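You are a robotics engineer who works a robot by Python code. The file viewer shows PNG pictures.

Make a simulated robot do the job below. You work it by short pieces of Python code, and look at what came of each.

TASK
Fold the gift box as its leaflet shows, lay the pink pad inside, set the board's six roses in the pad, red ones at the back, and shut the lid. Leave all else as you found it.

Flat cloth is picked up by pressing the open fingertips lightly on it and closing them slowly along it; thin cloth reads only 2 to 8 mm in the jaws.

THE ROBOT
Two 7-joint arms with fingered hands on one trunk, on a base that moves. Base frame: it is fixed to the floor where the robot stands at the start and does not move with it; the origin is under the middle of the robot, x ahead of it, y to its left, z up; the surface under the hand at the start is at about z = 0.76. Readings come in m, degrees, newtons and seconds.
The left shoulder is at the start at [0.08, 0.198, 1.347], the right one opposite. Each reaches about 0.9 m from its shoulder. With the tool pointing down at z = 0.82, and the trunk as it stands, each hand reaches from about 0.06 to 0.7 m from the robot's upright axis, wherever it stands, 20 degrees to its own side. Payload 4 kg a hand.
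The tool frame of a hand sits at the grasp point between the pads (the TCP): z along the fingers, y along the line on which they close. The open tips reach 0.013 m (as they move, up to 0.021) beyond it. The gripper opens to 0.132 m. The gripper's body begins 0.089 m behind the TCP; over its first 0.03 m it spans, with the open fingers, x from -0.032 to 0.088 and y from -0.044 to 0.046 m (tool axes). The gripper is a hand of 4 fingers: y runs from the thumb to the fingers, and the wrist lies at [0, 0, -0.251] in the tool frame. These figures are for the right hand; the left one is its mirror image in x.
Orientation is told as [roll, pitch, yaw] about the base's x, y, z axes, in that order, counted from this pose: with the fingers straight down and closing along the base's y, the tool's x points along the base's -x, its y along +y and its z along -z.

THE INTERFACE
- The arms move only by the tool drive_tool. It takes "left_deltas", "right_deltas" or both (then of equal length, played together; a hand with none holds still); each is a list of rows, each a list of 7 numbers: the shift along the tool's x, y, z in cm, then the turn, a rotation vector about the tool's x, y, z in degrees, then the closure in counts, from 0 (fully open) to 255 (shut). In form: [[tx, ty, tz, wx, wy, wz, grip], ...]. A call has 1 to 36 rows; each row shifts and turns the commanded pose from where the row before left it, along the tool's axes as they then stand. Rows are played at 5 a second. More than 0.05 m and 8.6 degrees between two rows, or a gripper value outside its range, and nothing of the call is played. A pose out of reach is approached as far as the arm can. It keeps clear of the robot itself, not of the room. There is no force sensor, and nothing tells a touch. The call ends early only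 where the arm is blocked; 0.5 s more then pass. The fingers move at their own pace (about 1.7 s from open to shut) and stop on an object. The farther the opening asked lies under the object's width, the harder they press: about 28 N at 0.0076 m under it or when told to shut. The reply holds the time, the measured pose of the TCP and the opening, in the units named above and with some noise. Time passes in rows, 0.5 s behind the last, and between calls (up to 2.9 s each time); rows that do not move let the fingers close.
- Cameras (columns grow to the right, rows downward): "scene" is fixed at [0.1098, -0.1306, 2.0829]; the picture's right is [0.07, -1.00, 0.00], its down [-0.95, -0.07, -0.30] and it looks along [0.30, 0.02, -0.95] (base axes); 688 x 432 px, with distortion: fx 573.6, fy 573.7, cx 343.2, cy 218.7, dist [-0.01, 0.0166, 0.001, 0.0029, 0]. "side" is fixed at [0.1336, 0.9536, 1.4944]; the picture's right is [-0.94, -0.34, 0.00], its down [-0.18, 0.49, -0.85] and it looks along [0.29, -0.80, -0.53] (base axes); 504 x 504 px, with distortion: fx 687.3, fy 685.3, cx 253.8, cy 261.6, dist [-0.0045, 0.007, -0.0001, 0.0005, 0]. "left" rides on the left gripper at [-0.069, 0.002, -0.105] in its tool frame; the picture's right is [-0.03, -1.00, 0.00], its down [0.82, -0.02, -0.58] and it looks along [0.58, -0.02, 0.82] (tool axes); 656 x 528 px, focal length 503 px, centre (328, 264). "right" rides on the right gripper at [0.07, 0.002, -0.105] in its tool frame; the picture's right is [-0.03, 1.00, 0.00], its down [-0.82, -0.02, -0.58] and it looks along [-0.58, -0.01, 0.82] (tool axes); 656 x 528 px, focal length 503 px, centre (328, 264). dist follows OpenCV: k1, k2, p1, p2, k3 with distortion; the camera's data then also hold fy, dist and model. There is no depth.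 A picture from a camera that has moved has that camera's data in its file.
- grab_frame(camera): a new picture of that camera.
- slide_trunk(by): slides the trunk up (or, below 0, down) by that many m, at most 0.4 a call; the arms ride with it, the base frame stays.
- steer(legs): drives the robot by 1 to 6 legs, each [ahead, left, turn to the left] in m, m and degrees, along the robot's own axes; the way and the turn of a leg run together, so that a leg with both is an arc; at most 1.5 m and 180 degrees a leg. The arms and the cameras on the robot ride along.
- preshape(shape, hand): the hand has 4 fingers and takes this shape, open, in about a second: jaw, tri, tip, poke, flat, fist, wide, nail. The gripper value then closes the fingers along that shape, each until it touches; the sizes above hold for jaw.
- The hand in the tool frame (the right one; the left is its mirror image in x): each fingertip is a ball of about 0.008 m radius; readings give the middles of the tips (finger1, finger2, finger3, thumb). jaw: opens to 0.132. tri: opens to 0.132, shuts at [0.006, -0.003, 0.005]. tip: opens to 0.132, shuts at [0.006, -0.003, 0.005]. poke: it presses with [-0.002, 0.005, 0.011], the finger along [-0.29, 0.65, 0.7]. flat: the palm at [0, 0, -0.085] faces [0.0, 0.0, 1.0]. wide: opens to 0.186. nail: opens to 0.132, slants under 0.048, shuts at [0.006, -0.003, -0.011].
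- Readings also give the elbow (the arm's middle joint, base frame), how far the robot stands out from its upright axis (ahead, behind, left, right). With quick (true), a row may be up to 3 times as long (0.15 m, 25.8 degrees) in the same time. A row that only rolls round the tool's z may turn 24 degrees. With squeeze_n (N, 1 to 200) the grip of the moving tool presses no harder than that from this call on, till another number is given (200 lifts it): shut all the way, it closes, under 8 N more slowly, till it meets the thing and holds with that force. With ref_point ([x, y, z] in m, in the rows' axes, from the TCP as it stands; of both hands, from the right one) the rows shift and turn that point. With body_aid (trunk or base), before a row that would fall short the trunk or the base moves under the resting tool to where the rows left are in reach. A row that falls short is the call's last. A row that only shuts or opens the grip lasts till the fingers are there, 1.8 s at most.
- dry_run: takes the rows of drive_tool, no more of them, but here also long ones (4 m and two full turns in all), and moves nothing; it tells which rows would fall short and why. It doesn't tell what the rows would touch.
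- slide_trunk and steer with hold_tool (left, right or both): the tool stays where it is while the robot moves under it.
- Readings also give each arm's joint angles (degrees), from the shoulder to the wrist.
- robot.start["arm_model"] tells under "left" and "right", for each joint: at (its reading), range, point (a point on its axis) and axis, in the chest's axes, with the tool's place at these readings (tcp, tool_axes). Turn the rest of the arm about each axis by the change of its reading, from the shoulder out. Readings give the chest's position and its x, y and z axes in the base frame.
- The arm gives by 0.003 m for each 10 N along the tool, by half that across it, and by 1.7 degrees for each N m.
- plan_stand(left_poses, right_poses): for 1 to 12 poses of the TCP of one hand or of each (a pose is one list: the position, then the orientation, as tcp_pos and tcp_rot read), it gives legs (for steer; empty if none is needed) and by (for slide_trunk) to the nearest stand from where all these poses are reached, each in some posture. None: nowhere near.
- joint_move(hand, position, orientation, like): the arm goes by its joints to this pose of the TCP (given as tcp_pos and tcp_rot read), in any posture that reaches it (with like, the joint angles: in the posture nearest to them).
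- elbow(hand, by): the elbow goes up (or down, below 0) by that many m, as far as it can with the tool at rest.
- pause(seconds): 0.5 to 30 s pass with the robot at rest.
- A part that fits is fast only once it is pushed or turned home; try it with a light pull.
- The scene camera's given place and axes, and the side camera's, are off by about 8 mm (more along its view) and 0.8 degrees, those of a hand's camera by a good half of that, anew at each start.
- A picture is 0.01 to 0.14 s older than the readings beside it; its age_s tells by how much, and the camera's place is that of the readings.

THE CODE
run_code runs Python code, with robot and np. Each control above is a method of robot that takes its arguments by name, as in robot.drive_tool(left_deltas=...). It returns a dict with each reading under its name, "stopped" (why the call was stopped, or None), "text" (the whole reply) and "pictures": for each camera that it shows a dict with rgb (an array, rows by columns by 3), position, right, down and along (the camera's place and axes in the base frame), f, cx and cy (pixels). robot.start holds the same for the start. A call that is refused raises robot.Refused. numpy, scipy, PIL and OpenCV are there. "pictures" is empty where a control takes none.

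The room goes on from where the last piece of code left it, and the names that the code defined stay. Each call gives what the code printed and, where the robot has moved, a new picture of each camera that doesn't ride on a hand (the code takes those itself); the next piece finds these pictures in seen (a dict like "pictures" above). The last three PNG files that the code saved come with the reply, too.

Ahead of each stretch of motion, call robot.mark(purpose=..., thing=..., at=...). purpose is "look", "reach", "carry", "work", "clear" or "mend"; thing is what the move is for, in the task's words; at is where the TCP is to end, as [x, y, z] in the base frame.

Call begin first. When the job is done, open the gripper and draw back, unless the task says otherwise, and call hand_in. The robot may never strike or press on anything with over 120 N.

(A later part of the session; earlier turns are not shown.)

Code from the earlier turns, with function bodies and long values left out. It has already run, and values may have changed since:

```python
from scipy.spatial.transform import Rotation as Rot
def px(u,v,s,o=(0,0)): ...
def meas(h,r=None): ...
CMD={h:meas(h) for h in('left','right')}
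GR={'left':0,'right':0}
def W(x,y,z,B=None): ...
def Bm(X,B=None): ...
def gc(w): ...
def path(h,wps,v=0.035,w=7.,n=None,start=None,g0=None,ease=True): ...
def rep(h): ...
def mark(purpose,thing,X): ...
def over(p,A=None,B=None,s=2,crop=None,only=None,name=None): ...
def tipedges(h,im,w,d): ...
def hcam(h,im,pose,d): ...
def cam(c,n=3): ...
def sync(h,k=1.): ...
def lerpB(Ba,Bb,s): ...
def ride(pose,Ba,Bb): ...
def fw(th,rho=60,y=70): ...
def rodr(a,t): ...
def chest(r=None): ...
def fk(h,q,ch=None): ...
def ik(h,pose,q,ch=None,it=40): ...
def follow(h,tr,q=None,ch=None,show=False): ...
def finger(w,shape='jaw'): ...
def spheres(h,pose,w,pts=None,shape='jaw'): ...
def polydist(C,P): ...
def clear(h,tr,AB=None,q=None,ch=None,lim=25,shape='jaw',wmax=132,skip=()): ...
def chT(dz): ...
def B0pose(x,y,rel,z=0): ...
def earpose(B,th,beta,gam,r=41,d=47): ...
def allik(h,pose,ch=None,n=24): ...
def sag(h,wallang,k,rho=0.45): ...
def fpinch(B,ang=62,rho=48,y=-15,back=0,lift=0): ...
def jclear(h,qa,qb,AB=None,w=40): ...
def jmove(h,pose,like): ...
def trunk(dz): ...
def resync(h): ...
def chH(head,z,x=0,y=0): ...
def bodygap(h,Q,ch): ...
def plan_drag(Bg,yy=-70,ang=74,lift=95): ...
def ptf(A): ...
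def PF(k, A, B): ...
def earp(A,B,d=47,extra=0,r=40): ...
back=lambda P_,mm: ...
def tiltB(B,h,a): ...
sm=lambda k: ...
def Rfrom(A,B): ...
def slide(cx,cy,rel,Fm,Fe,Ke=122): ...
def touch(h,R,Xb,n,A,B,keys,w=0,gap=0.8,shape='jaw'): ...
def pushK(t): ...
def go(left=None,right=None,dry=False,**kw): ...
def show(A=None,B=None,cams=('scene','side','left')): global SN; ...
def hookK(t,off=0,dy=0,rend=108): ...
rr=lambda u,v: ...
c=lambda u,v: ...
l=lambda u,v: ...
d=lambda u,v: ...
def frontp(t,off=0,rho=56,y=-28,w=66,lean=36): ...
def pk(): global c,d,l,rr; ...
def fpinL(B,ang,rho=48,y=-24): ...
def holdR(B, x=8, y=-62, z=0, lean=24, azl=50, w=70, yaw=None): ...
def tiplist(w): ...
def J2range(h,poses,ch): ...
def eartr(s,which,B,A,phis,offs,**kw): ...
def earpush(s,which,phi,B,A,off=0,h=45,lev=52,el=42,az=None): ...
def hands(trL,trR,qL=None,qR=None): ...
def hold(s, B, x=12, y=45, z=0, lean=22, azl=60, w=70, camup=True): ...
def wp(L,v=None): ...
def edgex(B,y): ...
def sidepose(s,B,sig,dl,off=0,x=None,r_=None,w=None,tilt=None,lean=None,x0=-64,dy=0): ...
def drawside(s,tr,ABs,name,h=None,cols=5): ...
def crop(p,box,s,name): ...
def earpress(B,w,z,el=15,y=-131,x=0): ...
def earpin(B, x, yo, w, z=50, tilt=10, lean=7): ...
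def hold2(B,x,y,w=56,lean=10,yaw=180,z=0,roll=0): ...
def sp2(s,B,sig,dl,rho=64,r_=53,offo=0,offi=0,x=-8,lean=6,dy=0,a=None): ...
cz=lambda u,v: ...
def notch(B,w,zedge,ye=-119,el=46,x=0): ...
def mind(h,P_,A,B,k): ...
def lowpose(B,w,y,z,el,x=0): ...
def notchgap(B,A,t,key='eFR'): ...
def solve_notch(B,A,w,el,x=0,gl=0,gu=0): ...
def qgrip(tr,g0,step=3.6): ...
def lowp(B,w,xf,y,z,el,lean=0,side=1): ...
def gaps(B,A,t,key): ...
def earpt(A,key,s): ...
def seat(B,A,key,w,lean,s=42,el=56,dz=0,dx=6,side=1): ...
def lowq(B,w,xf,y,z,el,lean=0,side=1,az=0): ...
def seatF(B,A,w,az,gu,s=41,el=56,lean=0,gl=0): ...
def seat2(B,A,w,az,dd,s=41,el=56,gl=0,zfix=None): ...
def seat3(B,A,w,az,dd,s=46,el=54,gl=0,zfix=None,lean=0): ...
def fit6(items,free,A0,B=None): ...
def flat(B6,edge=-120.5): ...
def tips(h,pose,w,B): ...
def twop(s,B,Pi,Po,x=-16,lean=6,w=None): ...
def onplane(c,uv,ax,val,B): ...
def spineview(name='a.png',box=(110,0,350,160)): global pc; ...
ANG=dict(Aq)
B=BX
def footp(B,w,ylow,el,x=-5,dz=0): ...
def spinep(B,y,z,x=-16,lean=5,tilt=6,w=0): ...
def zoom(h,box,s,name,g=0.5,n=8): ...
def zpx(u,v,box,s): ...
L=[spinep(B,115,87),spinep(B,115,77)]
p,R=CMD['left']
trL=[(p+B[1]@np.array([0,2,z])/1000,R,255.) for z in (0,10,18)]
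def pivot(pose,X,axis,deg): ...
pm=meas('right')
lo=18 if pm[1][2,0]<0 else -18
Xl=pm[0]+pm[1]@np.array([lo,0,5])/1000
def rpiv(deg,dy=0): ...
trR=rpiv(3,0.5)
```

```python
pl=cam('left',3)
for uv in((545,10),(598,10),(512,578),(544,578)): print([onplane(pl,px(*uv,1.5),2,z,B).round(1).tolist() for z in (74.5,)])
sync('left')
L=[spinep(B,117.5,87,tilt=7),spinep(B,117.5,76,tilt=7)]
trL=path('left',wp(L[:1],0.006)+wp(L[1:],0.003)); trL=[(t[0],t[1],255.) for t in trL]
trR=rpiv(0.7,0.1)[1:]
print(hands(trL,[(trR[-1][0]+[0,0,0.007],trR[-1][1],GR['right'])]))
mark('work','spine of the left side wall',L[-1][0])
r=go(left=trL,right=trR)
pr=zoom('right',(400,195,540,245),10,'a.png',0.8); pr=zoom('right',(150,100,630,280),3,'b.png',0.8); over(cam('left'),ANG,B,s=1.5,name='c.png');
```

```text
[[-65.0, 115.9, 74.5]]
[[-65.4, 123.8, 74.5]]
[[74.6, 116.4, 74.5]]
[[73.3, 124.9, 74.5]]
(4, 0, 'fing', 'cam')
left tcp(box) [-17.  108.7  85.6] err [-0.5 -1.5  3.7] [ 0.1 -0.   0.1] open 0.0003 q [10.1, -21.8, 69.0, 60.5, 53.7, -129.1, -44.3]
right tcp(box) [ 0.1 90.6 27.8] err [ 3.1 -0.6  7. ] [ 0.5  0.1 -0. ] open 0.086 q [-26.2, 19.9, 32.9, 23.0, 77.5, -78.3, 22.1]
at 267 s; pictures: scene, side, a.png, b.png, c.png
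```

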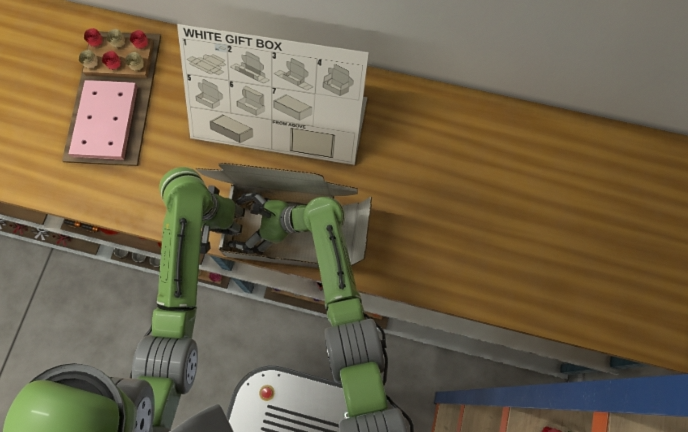

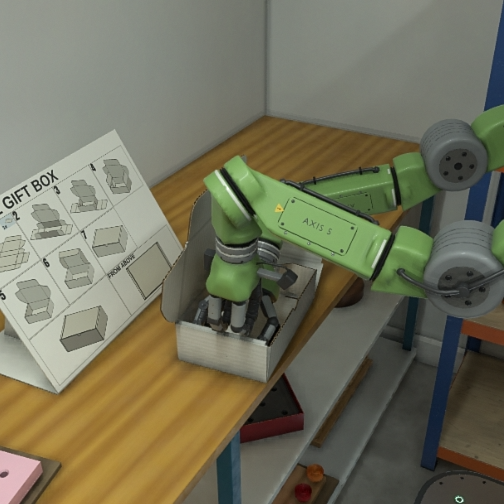

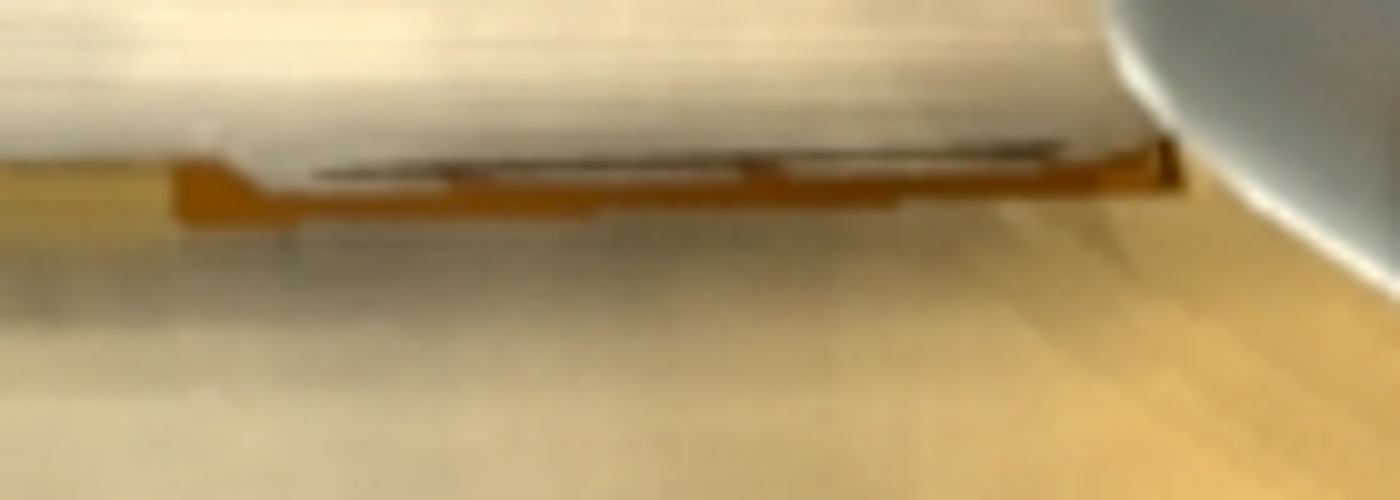

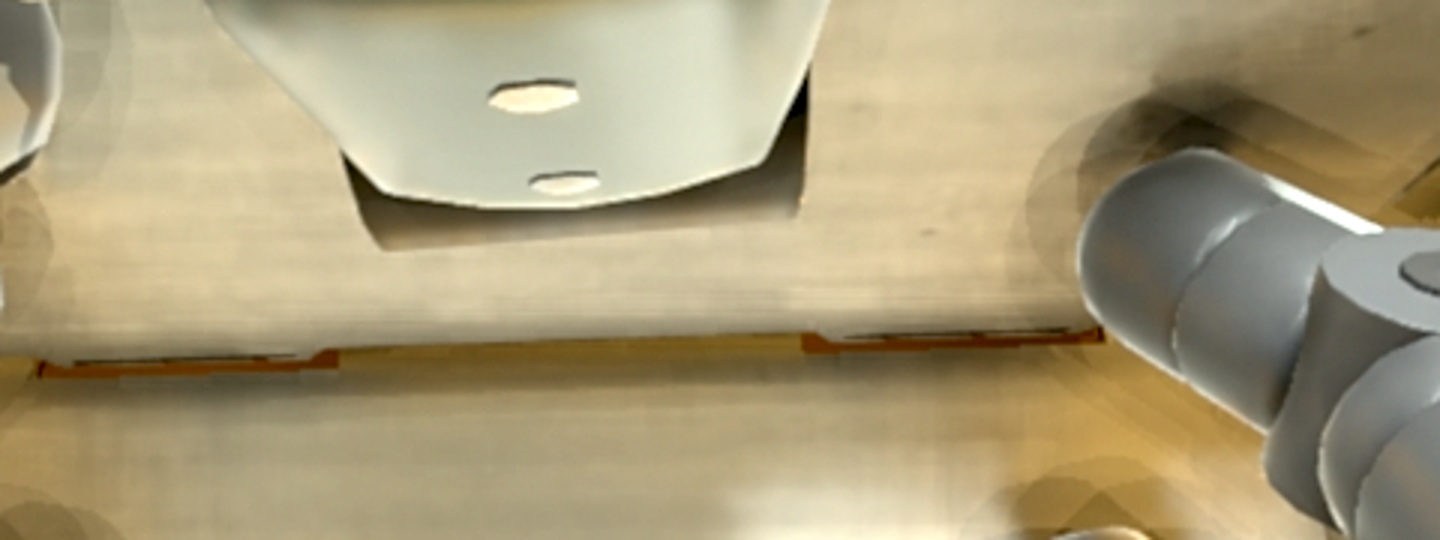

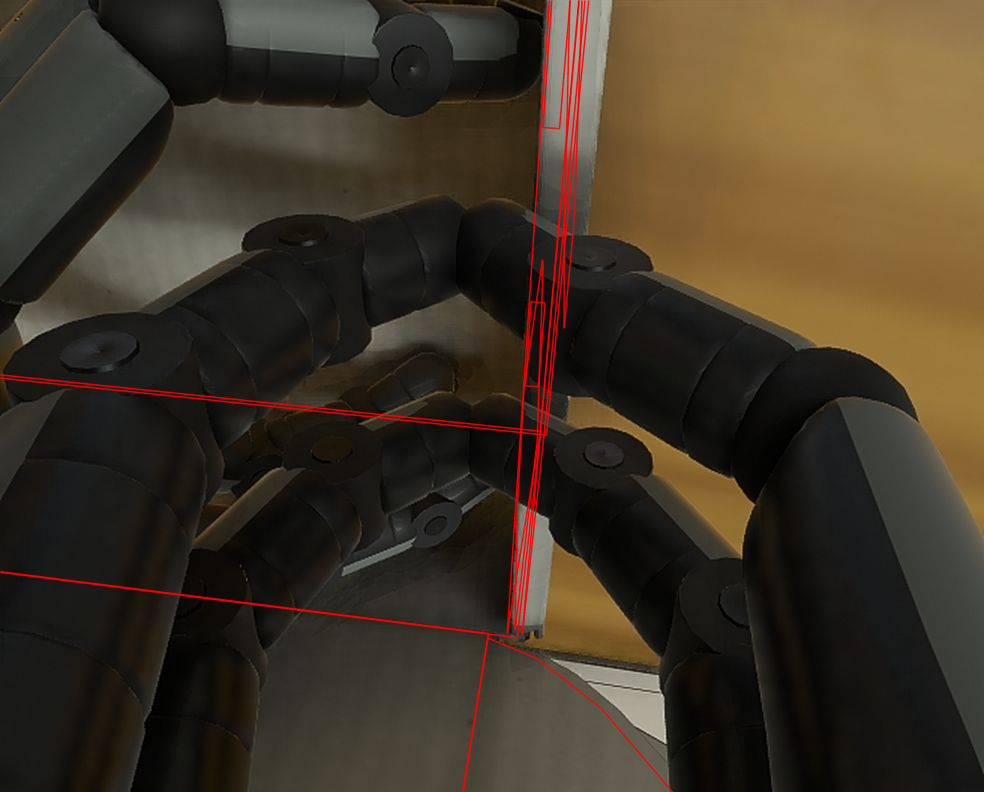

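```python
p,R=CMD['left']; dv=lambda *v:B[1]@np.array(v)/1000
trL=[(p+dv(0,y,z),R,255.) for y,z in((0.5,6),(2.5,11),(4.5,11),(4.5,7),(4.5,3),(4.5,0),(4.5,-3),(4.5,-5))]
r=go(left=trL); rep('right')
pr=zoom('right',(400,195,540,245),10,'a.png',0.8); pr=zoom('right',(150,100,630,280),3,'b.png',0.8); over(cam('left'),ANG,B,s=1.5,name='c.png');
```

```text
left tcp(box) [-14.4 114.9  86.6] err [2.  0.2 9.7] [ 0.1 -0.2  0.1] open 0.0003 q [10.9, -21.4, 68.9, 60.2, 53.7, -129.0, -45.2]
right tcp(box) [-0.2 90.6 27.9] err [ 2.8 -0.6  7.1] [ 0.4 -0.1 -0.3] open 0.0862 q [-26.3, 19.8, 32.9, 23.1, 77.2, -78.0, 22.1]
at 269 s; pictures: scene, side, a.png, b.png, c.png
```

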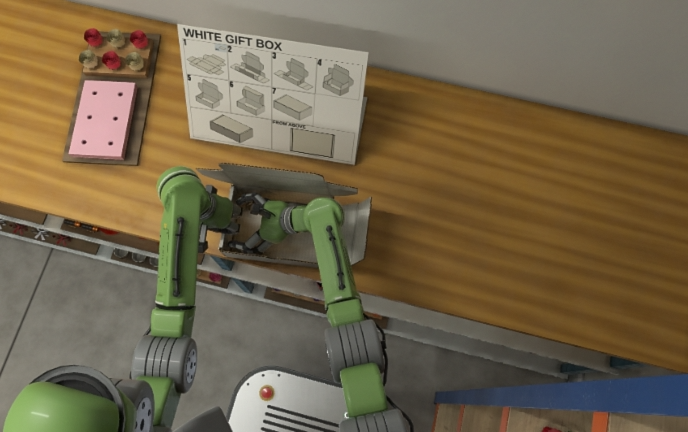

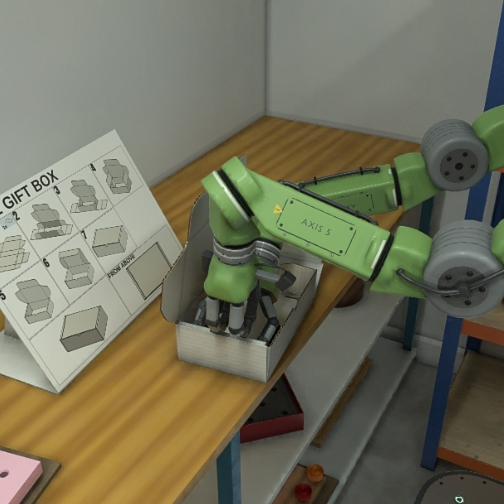

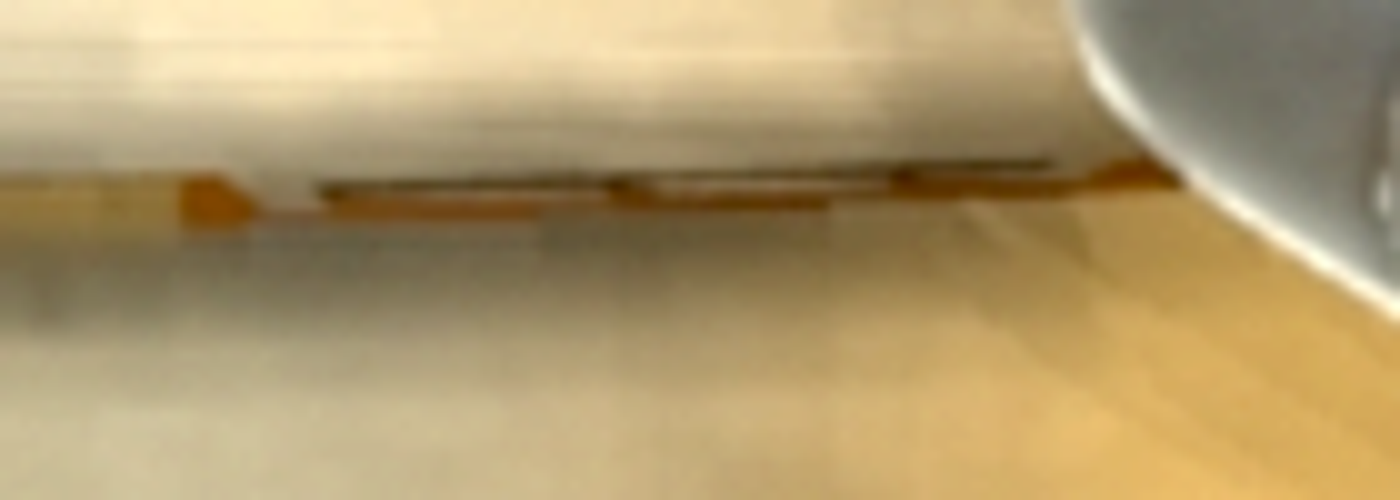

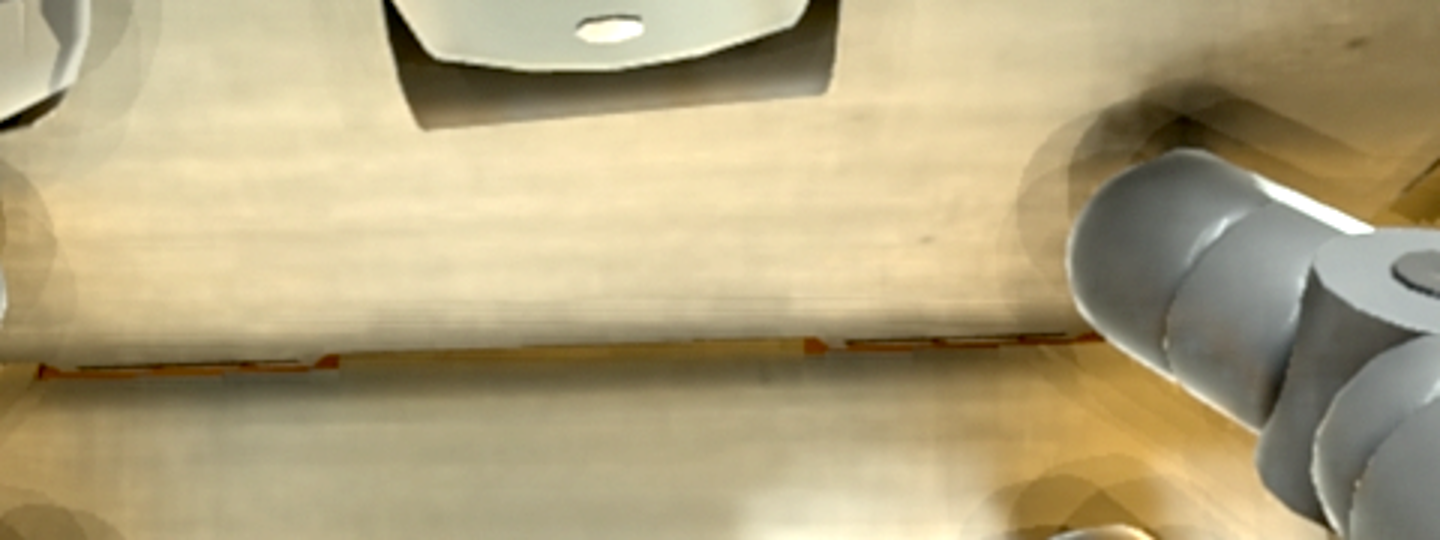

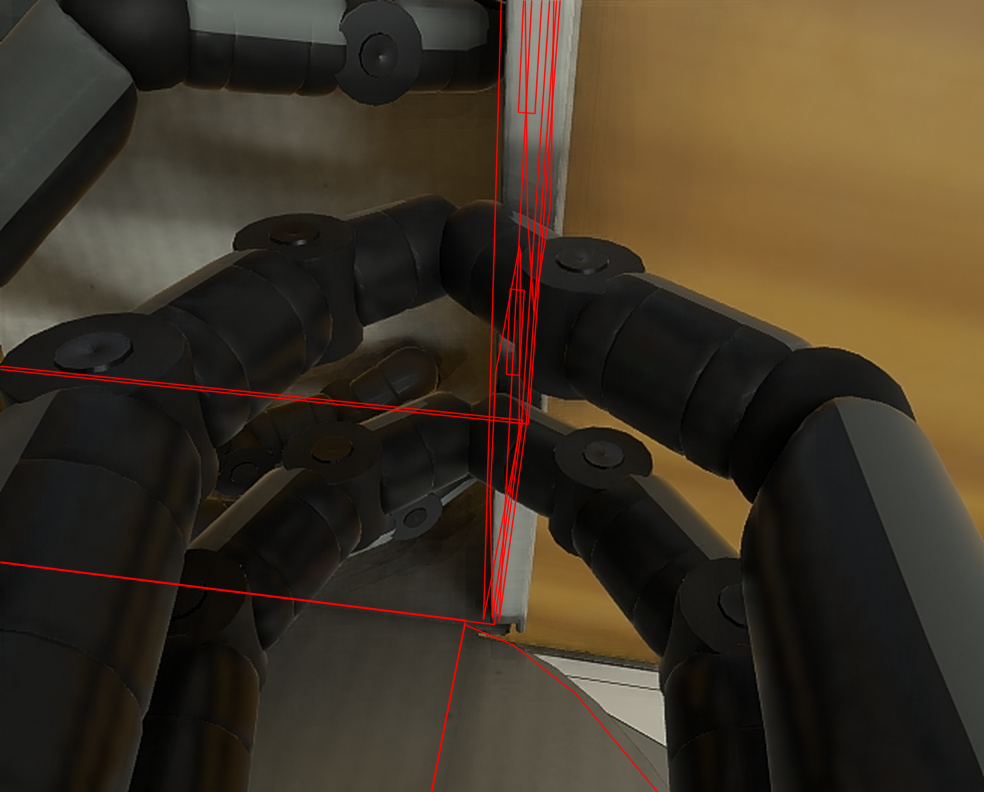

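```python
p,R=CMD['left']
trL=[(p+dv(0,y,z),R,255.) for y,z in((0.5,-2),(1,-4))]
r=go(left=trL)
pr=zoom('right',(150,100,630,280),3,'a.png',0.8)
trR=rpiv(-6,-0.5)
r=go(right=trR); rep('left')
pr=zoom('right',(150,120,630,300),3,'b.png',0.8); over(cam('left'),ANG,B,s=1.5,name='c.png');
```

```text
left tcp(box) [-14.3 115.2  86.2] err [ 2.1 -0.5 13.3] [ 0.2 -0.5  0.1] open 0.0003 q [11.0, -21.4, 68.6, 60.3, 53.5, -128.6, -45.6]
right tcp(box) [-1.5 86.8 27.8] err [ 1.5 -2.   6.4] [ 0.2 -0.1 -0.4] open 0.0849 q [-24.5, 21.5, 28.6, 22.7, 84.5, -78.2, 15.9]
left tcp(box) [-14.7 113.9  85.2] err [ 1.8 -1.8 12.3] [ 0.2 -0.5  0.1] open 0.0003 q [11.0, -21.4, 68.5, 60.4, 53.4, -128.5, -45.6]
at 271 s; pictures: scene, side, a.png, b.png, c.png
```

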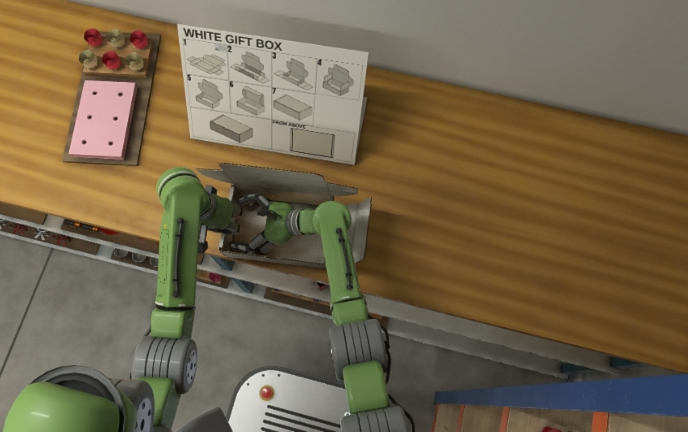

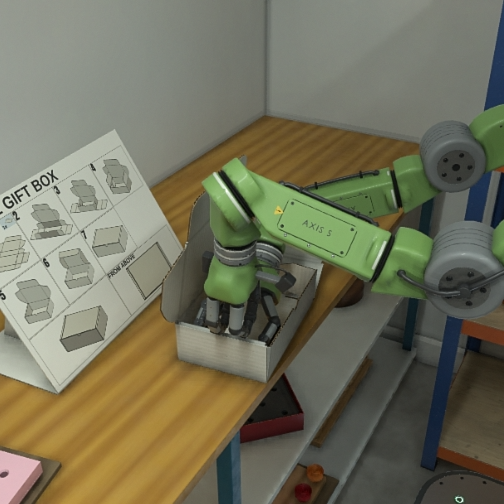

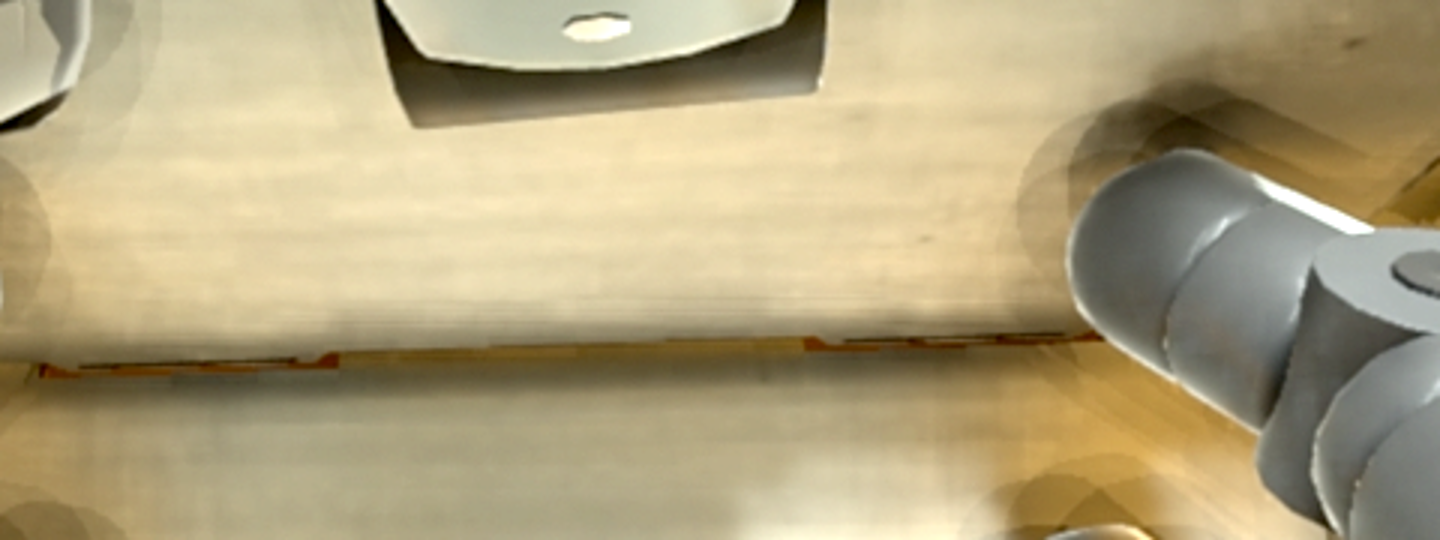

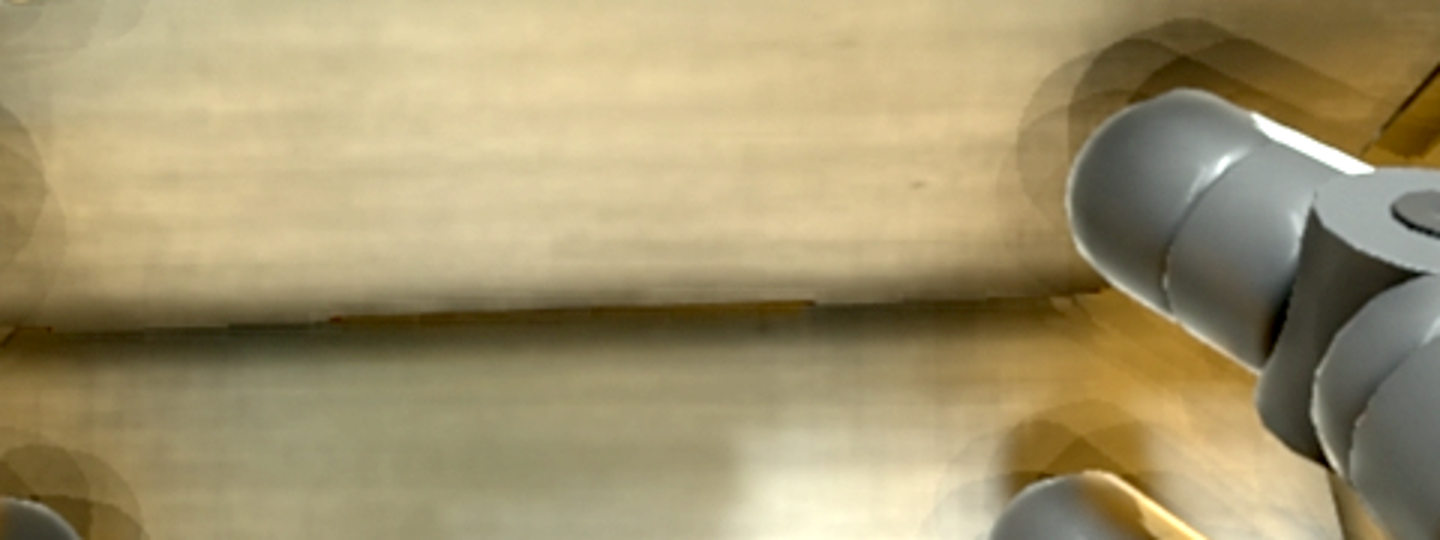

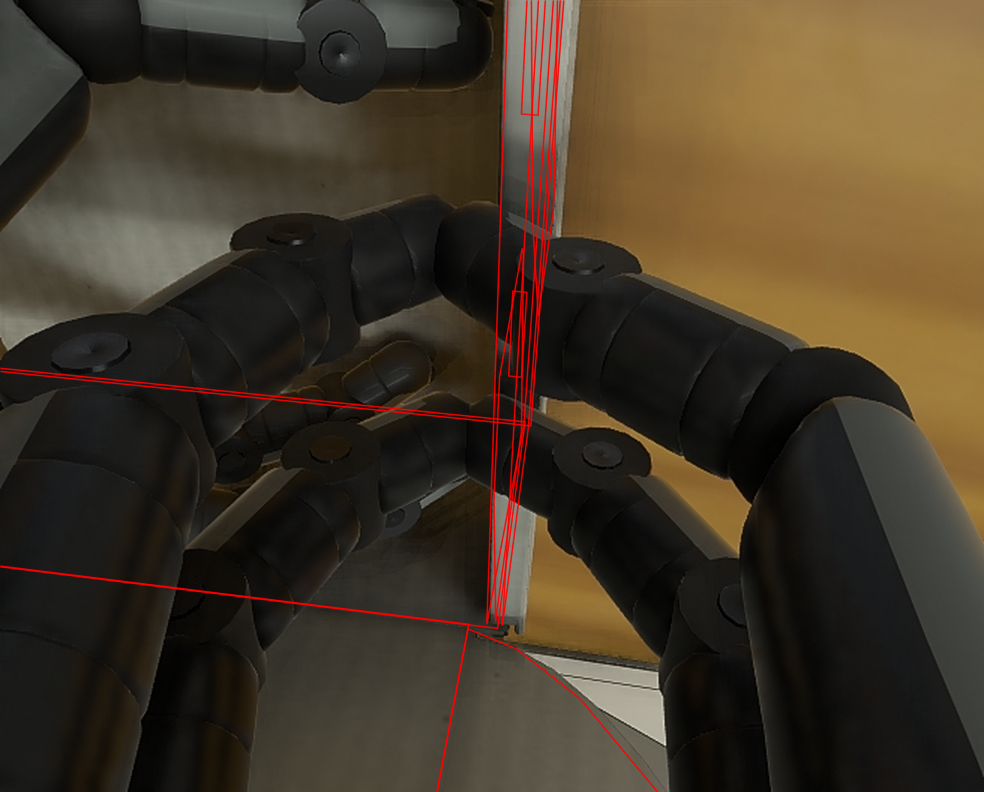

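```python
p,R=CMD['left']
trL=[(p+dv(0,y,z),R,255.) for y,z in((0,4),(0,9),(0,15),(3,28),(6,36))]
mark('clear','spine of the left side wall',trL[-1][0])
r=go(left=trL); rep('right')
pr=zoom('right',(150,120,630,300),3,'b.png',0.8); over(cam('left'),ANG,B,s=1.5,name='c.png'); crop(cam('side'),(160,290,300,400),7,'a.png')
```

```text
left tcp(box) [-15.5 122.1 107.5] err [ 0.9  0.4 -1.4] [ 0.2 -0.1  0.1] open 0.0003 q [12.0, -22.8, 73.7, 59.4, 56.9, -133.7, -42.9]
right tcp(box) [-1.2 88.8 26.7] err [1.8 0.  5.3] [ 0.3 -0.2  0.1] open 0.0851 q [-24.4, 21.4, 28.8, 22.8, 84.8, -78.7, 15.8]
at 272 s; pictures: scene, side, b.png, c.png, a.png
```

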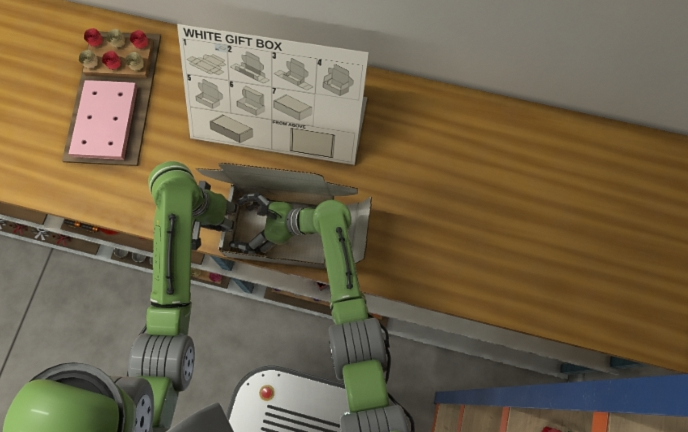

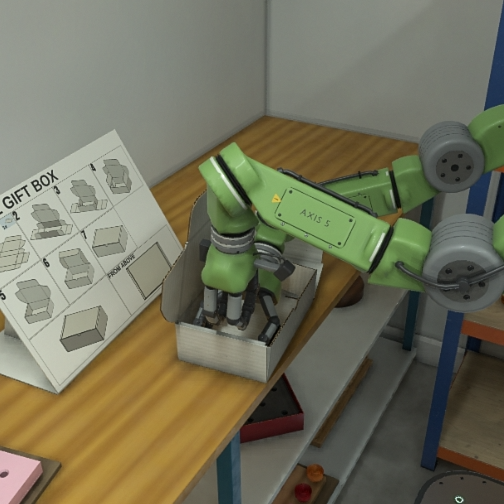

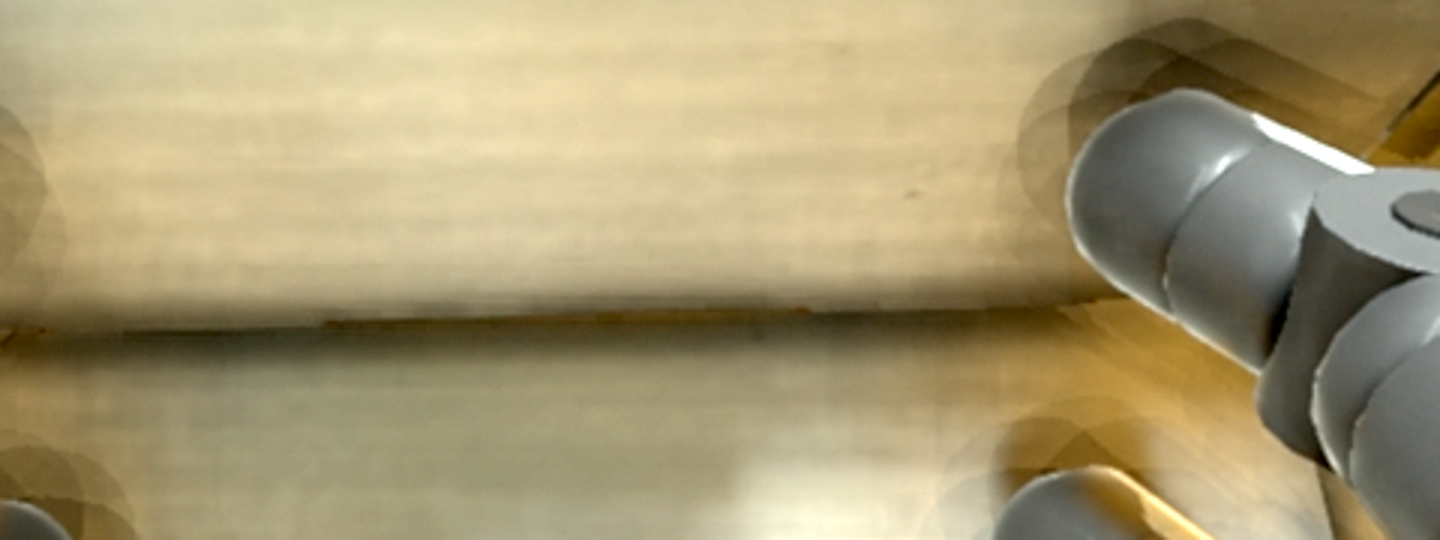

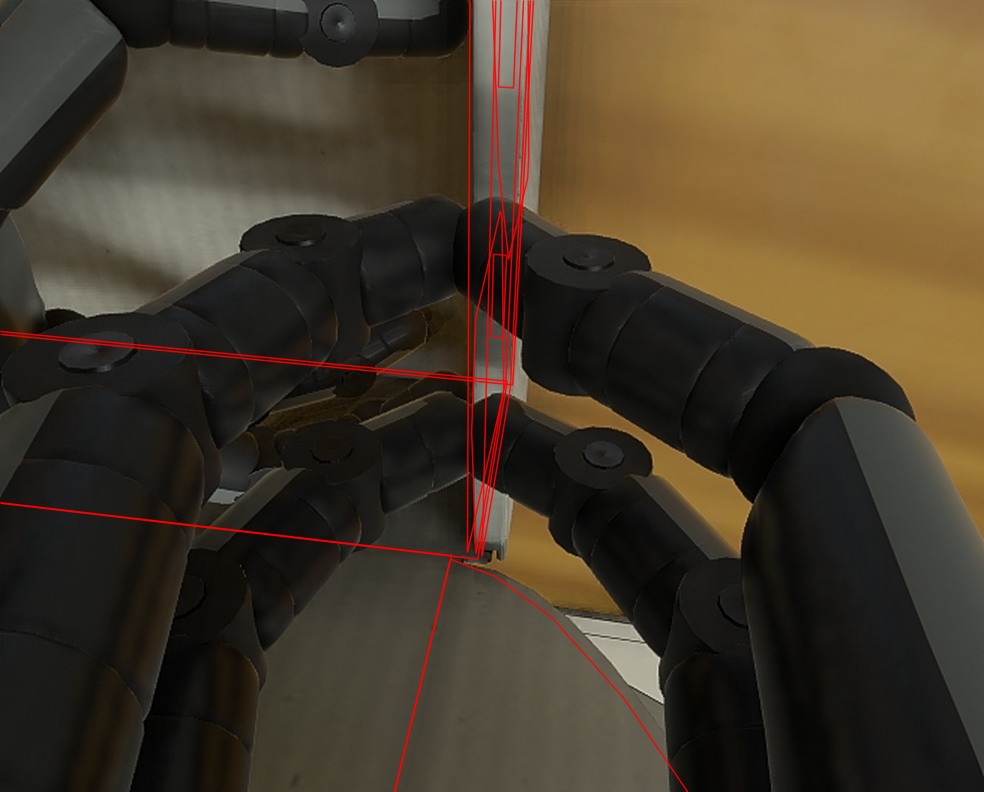

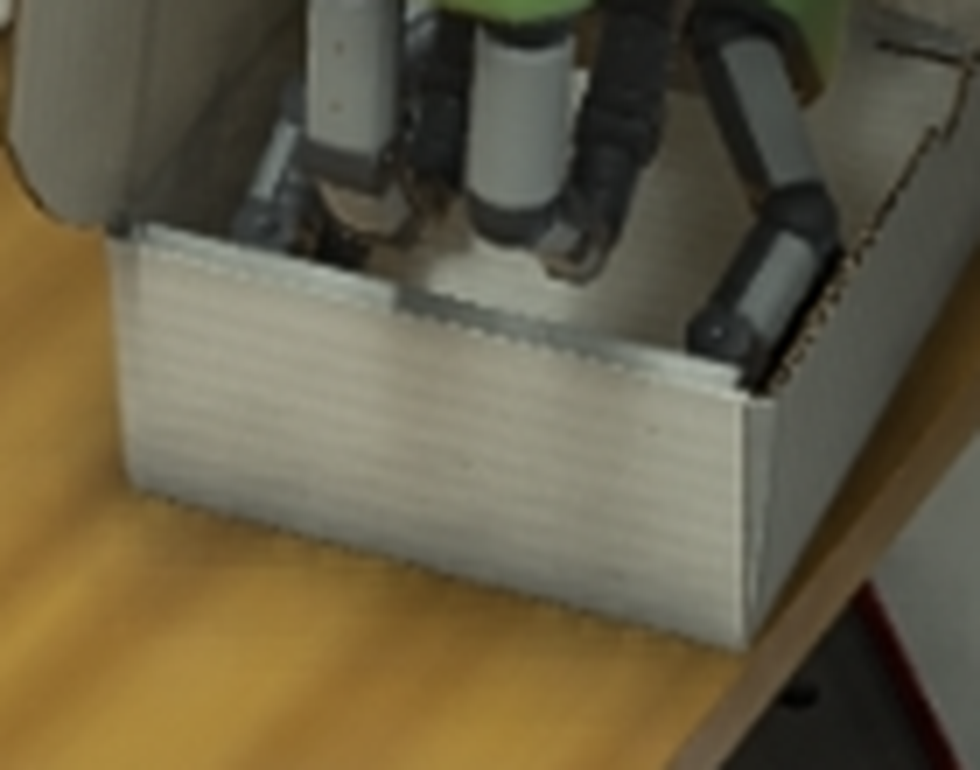

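```python
ANG.update(sL=89,aL=95,bL=85,F=86.5,K=86.5,eFR=85,eKR=84,eFL=90,eKL=90,sR=39.6,aR=19,bR=10)
def flapball(sig,dl,r_,a=None,off=0):
    a=dl/2 if a is None else a; t=lambda an:np.array([np.cos(np.radians(an)),np.sin(np.radians(an))]); nn=lambda an:np.array([np.sin(np.radians(an)),-np.cos(np.radians(an))])
    h0=np.array([120.5,-0.8]); root=h0+74*t(sig)+6*t(sig+a); k=sig+dl
    return root+r_*t(k)+(8.85+off)*nn(k), h0+64*t(sig)+8.85*nn(sig)
def inpose(s,B,Pi,tilt,w,x=-16,lean=6):
    Pi=np.array(Pi,float); Po=Pi+(w+16)*np.array([np.cos(np.radians(tilt)),-np.sin(np.radians(tilt))]); return twop(s,B,Pi,Po,x,lean,w)
seqR=[(40,29,36),(48,36,39),(58,43,42),(68,50,45),(78,56,48),(86,61,50),(90,70,51),(90,90,52.5)]
for sg,dl,r_ in seqR:
    Pi,Po=flapball(sg,dl,r_); v=Po-Pi; print(sg,dl,Pi.round(0),Po.round(0),'w',round(np.linalg.norm(v)-16),'tilt',round(np.degrees(np.arctan2(-v[1],v[0]))))
pre=inpose(-1,B,flapball(40,29,36,off=14)[0],60,46)
p,R=CMD['right']
a=(p+dv(0,-6,16),R,GR['right']); b=lowpose(B,60,10,70,36,x=-10); 
Rm=lambda f:(Rot.from_matrix(b[1])*Rot.from_rotvec(Rot.from_matrix(b[1].T@pre[1]).as_rotvec()*f)).as_matrix()
c_=(W(-18,-90,150),Rm(0.3),gc(46)); d_=(W(-18,-205,165),Rm(0.8),gc(46)); e_=(pre[0]+dv(0,-18,25),pre[1],gc(46))
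trR=qgrip(path('right',wp([a],0.012)+wp([b,c_,d_,e_],0.036)+wp([pre],0.015),w=7),GR['right']); print(len(trR))
Q=clear('right',trR[2:],(ANG,B),lim=14); print(Q[::3].round(0))
hL=hold2(B,-25,44,56,10,180,-6.5)
L1=(hL[0]+dv(0,30,105),hL[1],gc(40)); L2=(hL[0]+dv(0,2,60),hL[1],gc(56)); L3=(hL[0]+dv(0,0,12),hL[1],gc(56))
sync('left'); trL=qgrip(path('left',wp([L1,L2,L3],0.025)+wp([hL],0.005)),GR['left']); trL=[CMD['left']+(GR['left'],)]*(len(trR)-len(trL))+trL
QL=clear('left',trL,(ANG,B),lim=14); print(hands(trL,trR))
```

```text
40 29 [202.  82.] [175.  34.] w 39 tilt 119
48 36 [185.  98.] [170.  41.] w 43 tilt 105
58 43 [161. 111.] [162.  49.] w 46 tilt 90
68 50 [135. 118.] [153.  55.] w 49 tilt 74
78 56 [107. 118.] [142.  60.] w 52 tilt 59
86 61 [ 86. 113.] [134.  62.] w 54 tilt 47
90 70 [ 72. 104.] [129.  63.] w 54 tilt 35
90 90 [64. 86.] [129.  63.] w 54 tilt 19
21
right maxerr 0.1 at 0 margins [ 85.  58.  32.  24.  54.  30. 108.] end [  16.   10.   31.   41.  101. -124.  -64.] maxstep 15.0
   {'F/fing': (4, 0), 'dR/wrist': (7, 0), 'bR/tip': (7, 11), 'lid/fing': (9, 0), 'K/fing': (12, 0)}
[[ -22.   14.   39.   26.   84.  -85.   23.]
 [ -13.   -3.   59.   36.   85. -103.   32.]
 [  -3.   -8.   63.   43.   94. -117.   14.]
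 [   4.   -7.   61.   45.  101. -125.   -4.]
 [  11.   -3.   57.   46.  108. -132.  -23.]
 [  18.    9.   36.   41.  105. -130.  -58.]
 [  16.   10.   31.   41.  101. -124.  -64.]]
left maxerr 0.0 at 18 margins [ 95.  42.  22.  57. 107.  31. 128.] end [  -4.  -19.   56.   62.   33. -108.  -44.] maxstep 5.0
   {'floor/tip': (-5, 20), 'table/tip': (-4, 20), 'bL/fing': (6, 18), 'eFL/fing': (8, 20), 'eKL/fing': (9, 19), 'sL/fing': (11, 20)}
(33, 0, 'fing', 'cam')
at 272 s; pictures: none, as the robot has not moved
```

```python
mark('reach','right side wall of the gift box',pre[0])
r=go(left=trL,right=trR)
show(ANG,B,('scene','side','right')); pk()
```

```text
left tcp(box) [-7.8 43.5 16.7] err [ 0.3 -0.5  6. ] [-0.3  0.2 -0.3] open 0.056 q [-4.1, -20.0, 57.8, 61.8, 33.6, -109.3, -44.1]
right tcp(box) [ -18.  -236.9   53.6] err [-1.3 -0.6 -0. ] [0.1 0.2 0.1] open 0.0452 q [15.6, 9.8, 32.2, 40.8, 101.3, -124.2, -64.4]
at 277 s; pictures: scene, side, a.png, b.png, c.png
```

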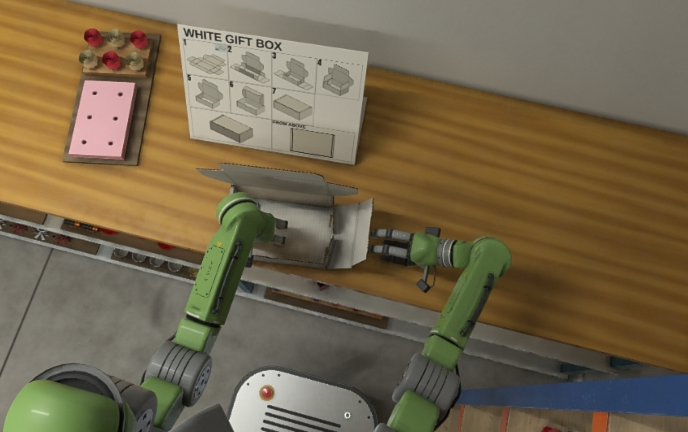

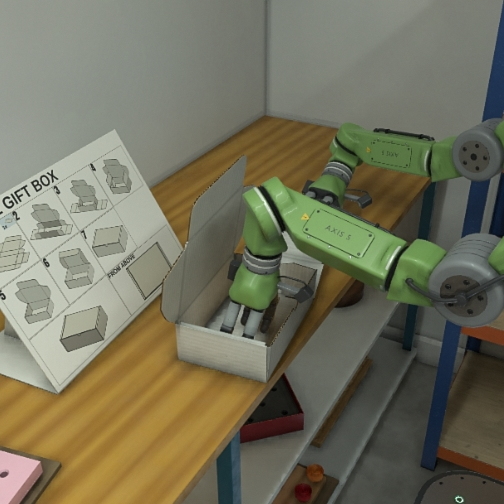

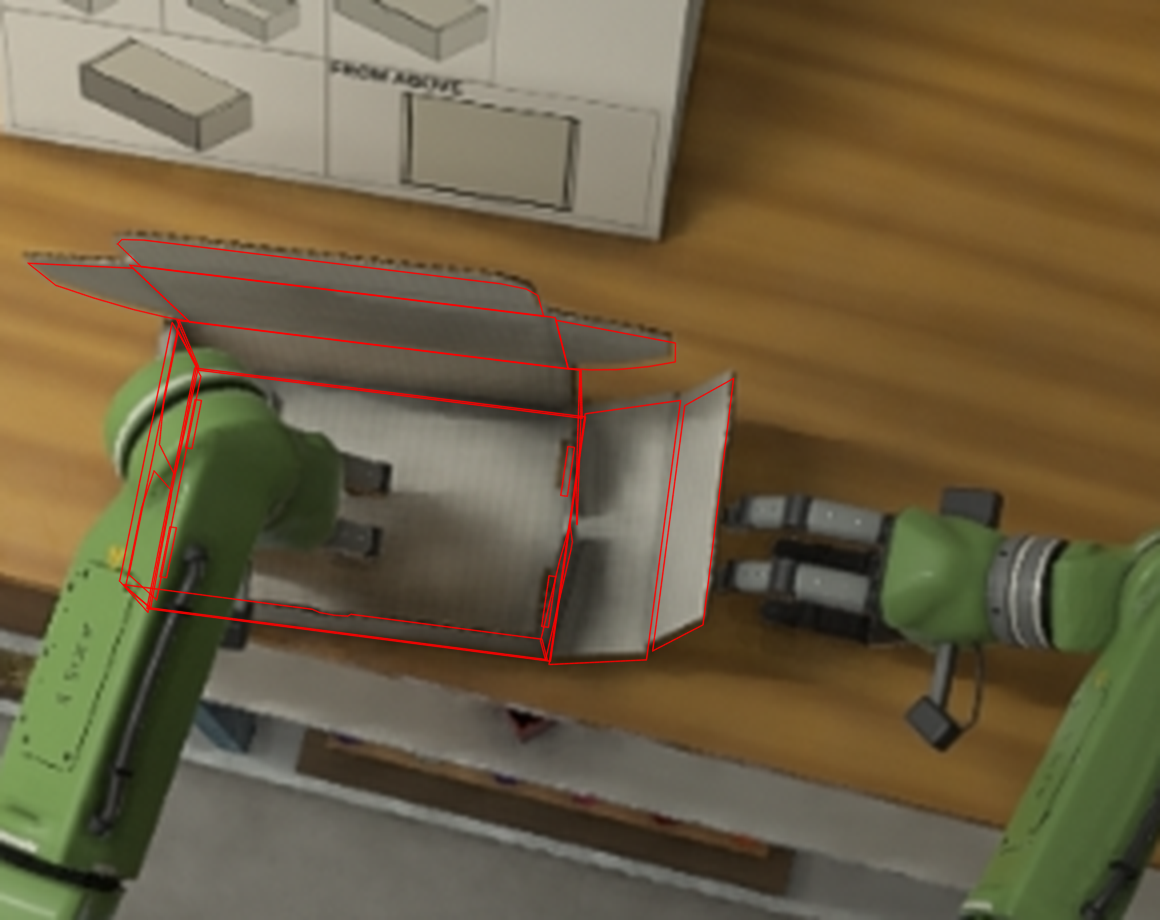

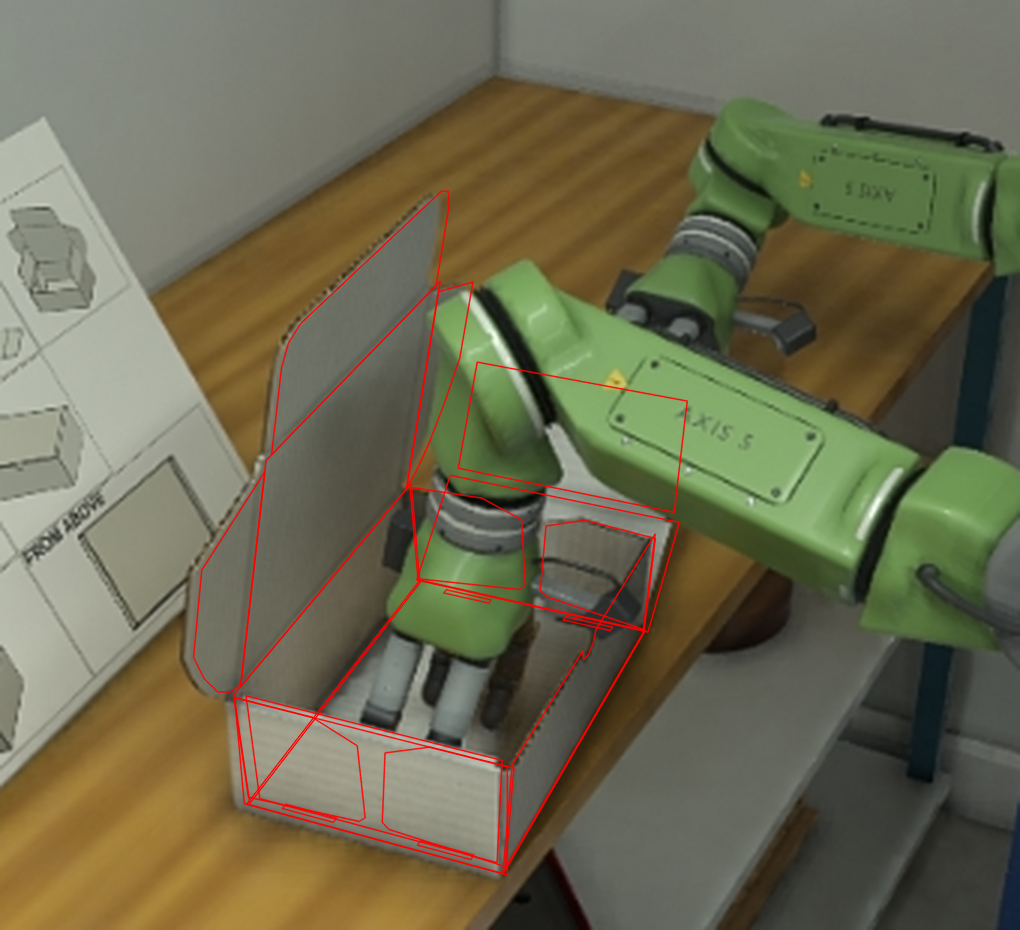

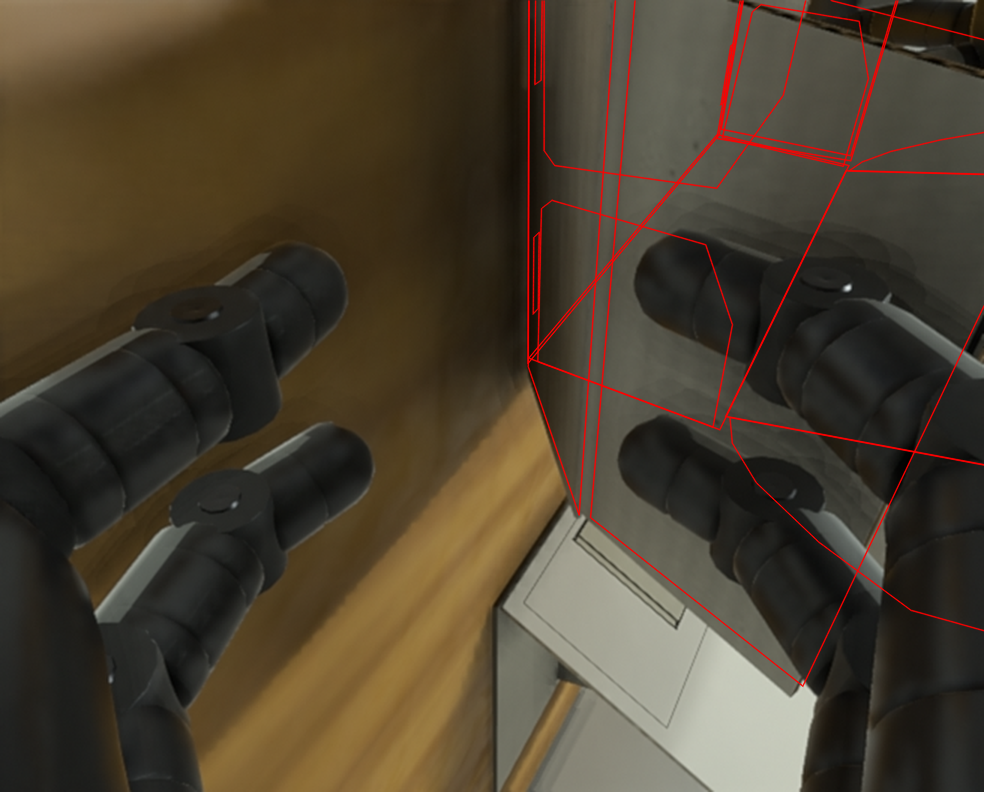

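```python
BX=[B[0]+dv(2,2,0),B[1]]; B=BX; sync('right')
Ls=[];As=[]
for sg,dl,r_ in seqR[:7]:
    Pi,Po=flapball(sg,dl,r_); v=Po-Pi; tl=min(60,np.degrees(np.arctan2(-v[1],v[0])))
    Ls.append(inpose(-1,B,Pi,tl,54)); As.append((dict(ANG,sR=sg,aR=dl/2,bR=dl/2,eFR=88,eKR=88),B))
trR=path('right',wp(Ls[:1],0.012)+wp(Ls[1:],0.014),w=4.5); trR=[(t[0],t[1],gc(54)) for t in trR]; print(len(trR))
Q=clear('right',Ls,As,lim=10); print(hands([meas('left')+(GR['left'],)],trR))
mark('work','right side wall of the gift box',Ls[-1][0])
k=7
r=go(right=trR); rep('left')
show(As[-1][0],B,('scene','side','right')); pk()
```

```text
16
right maxerr 0.1 at 6 margins [ 93.  62.  47.  39.  63.  42. 107.] end [ -10.   -4.   48.   60.   72. -114.  -42.] maxstep 13.0
   {'sR/tip': (1, 6), 'bR/tip': (2, 6), 'eFR/tip': (2, 6), 'eKR/tip': (7, 6)}
(53, 15, 'fing', 'tip')
right tcp(box) [ -14.8 -109.1   92. ] err [ 1.9 -4.5  2.8] [ 1.1 -0.4  0.2] open 0.0545 q [-9.5, -4.7, 48.3, 60.1, 73.9, -114.6, -42.4]
left tcp(box) [-8.7 45.1 16.3] err [1.5 3.1 5.6] [-0.3  0.3 -0.7] open 0.0477 q [-3.3, -20.1, 57.6, 62.0, 33.8, -109.0, -45.4]
at 281 s; pictures: scene, side, a.png, b.png, c.png
```

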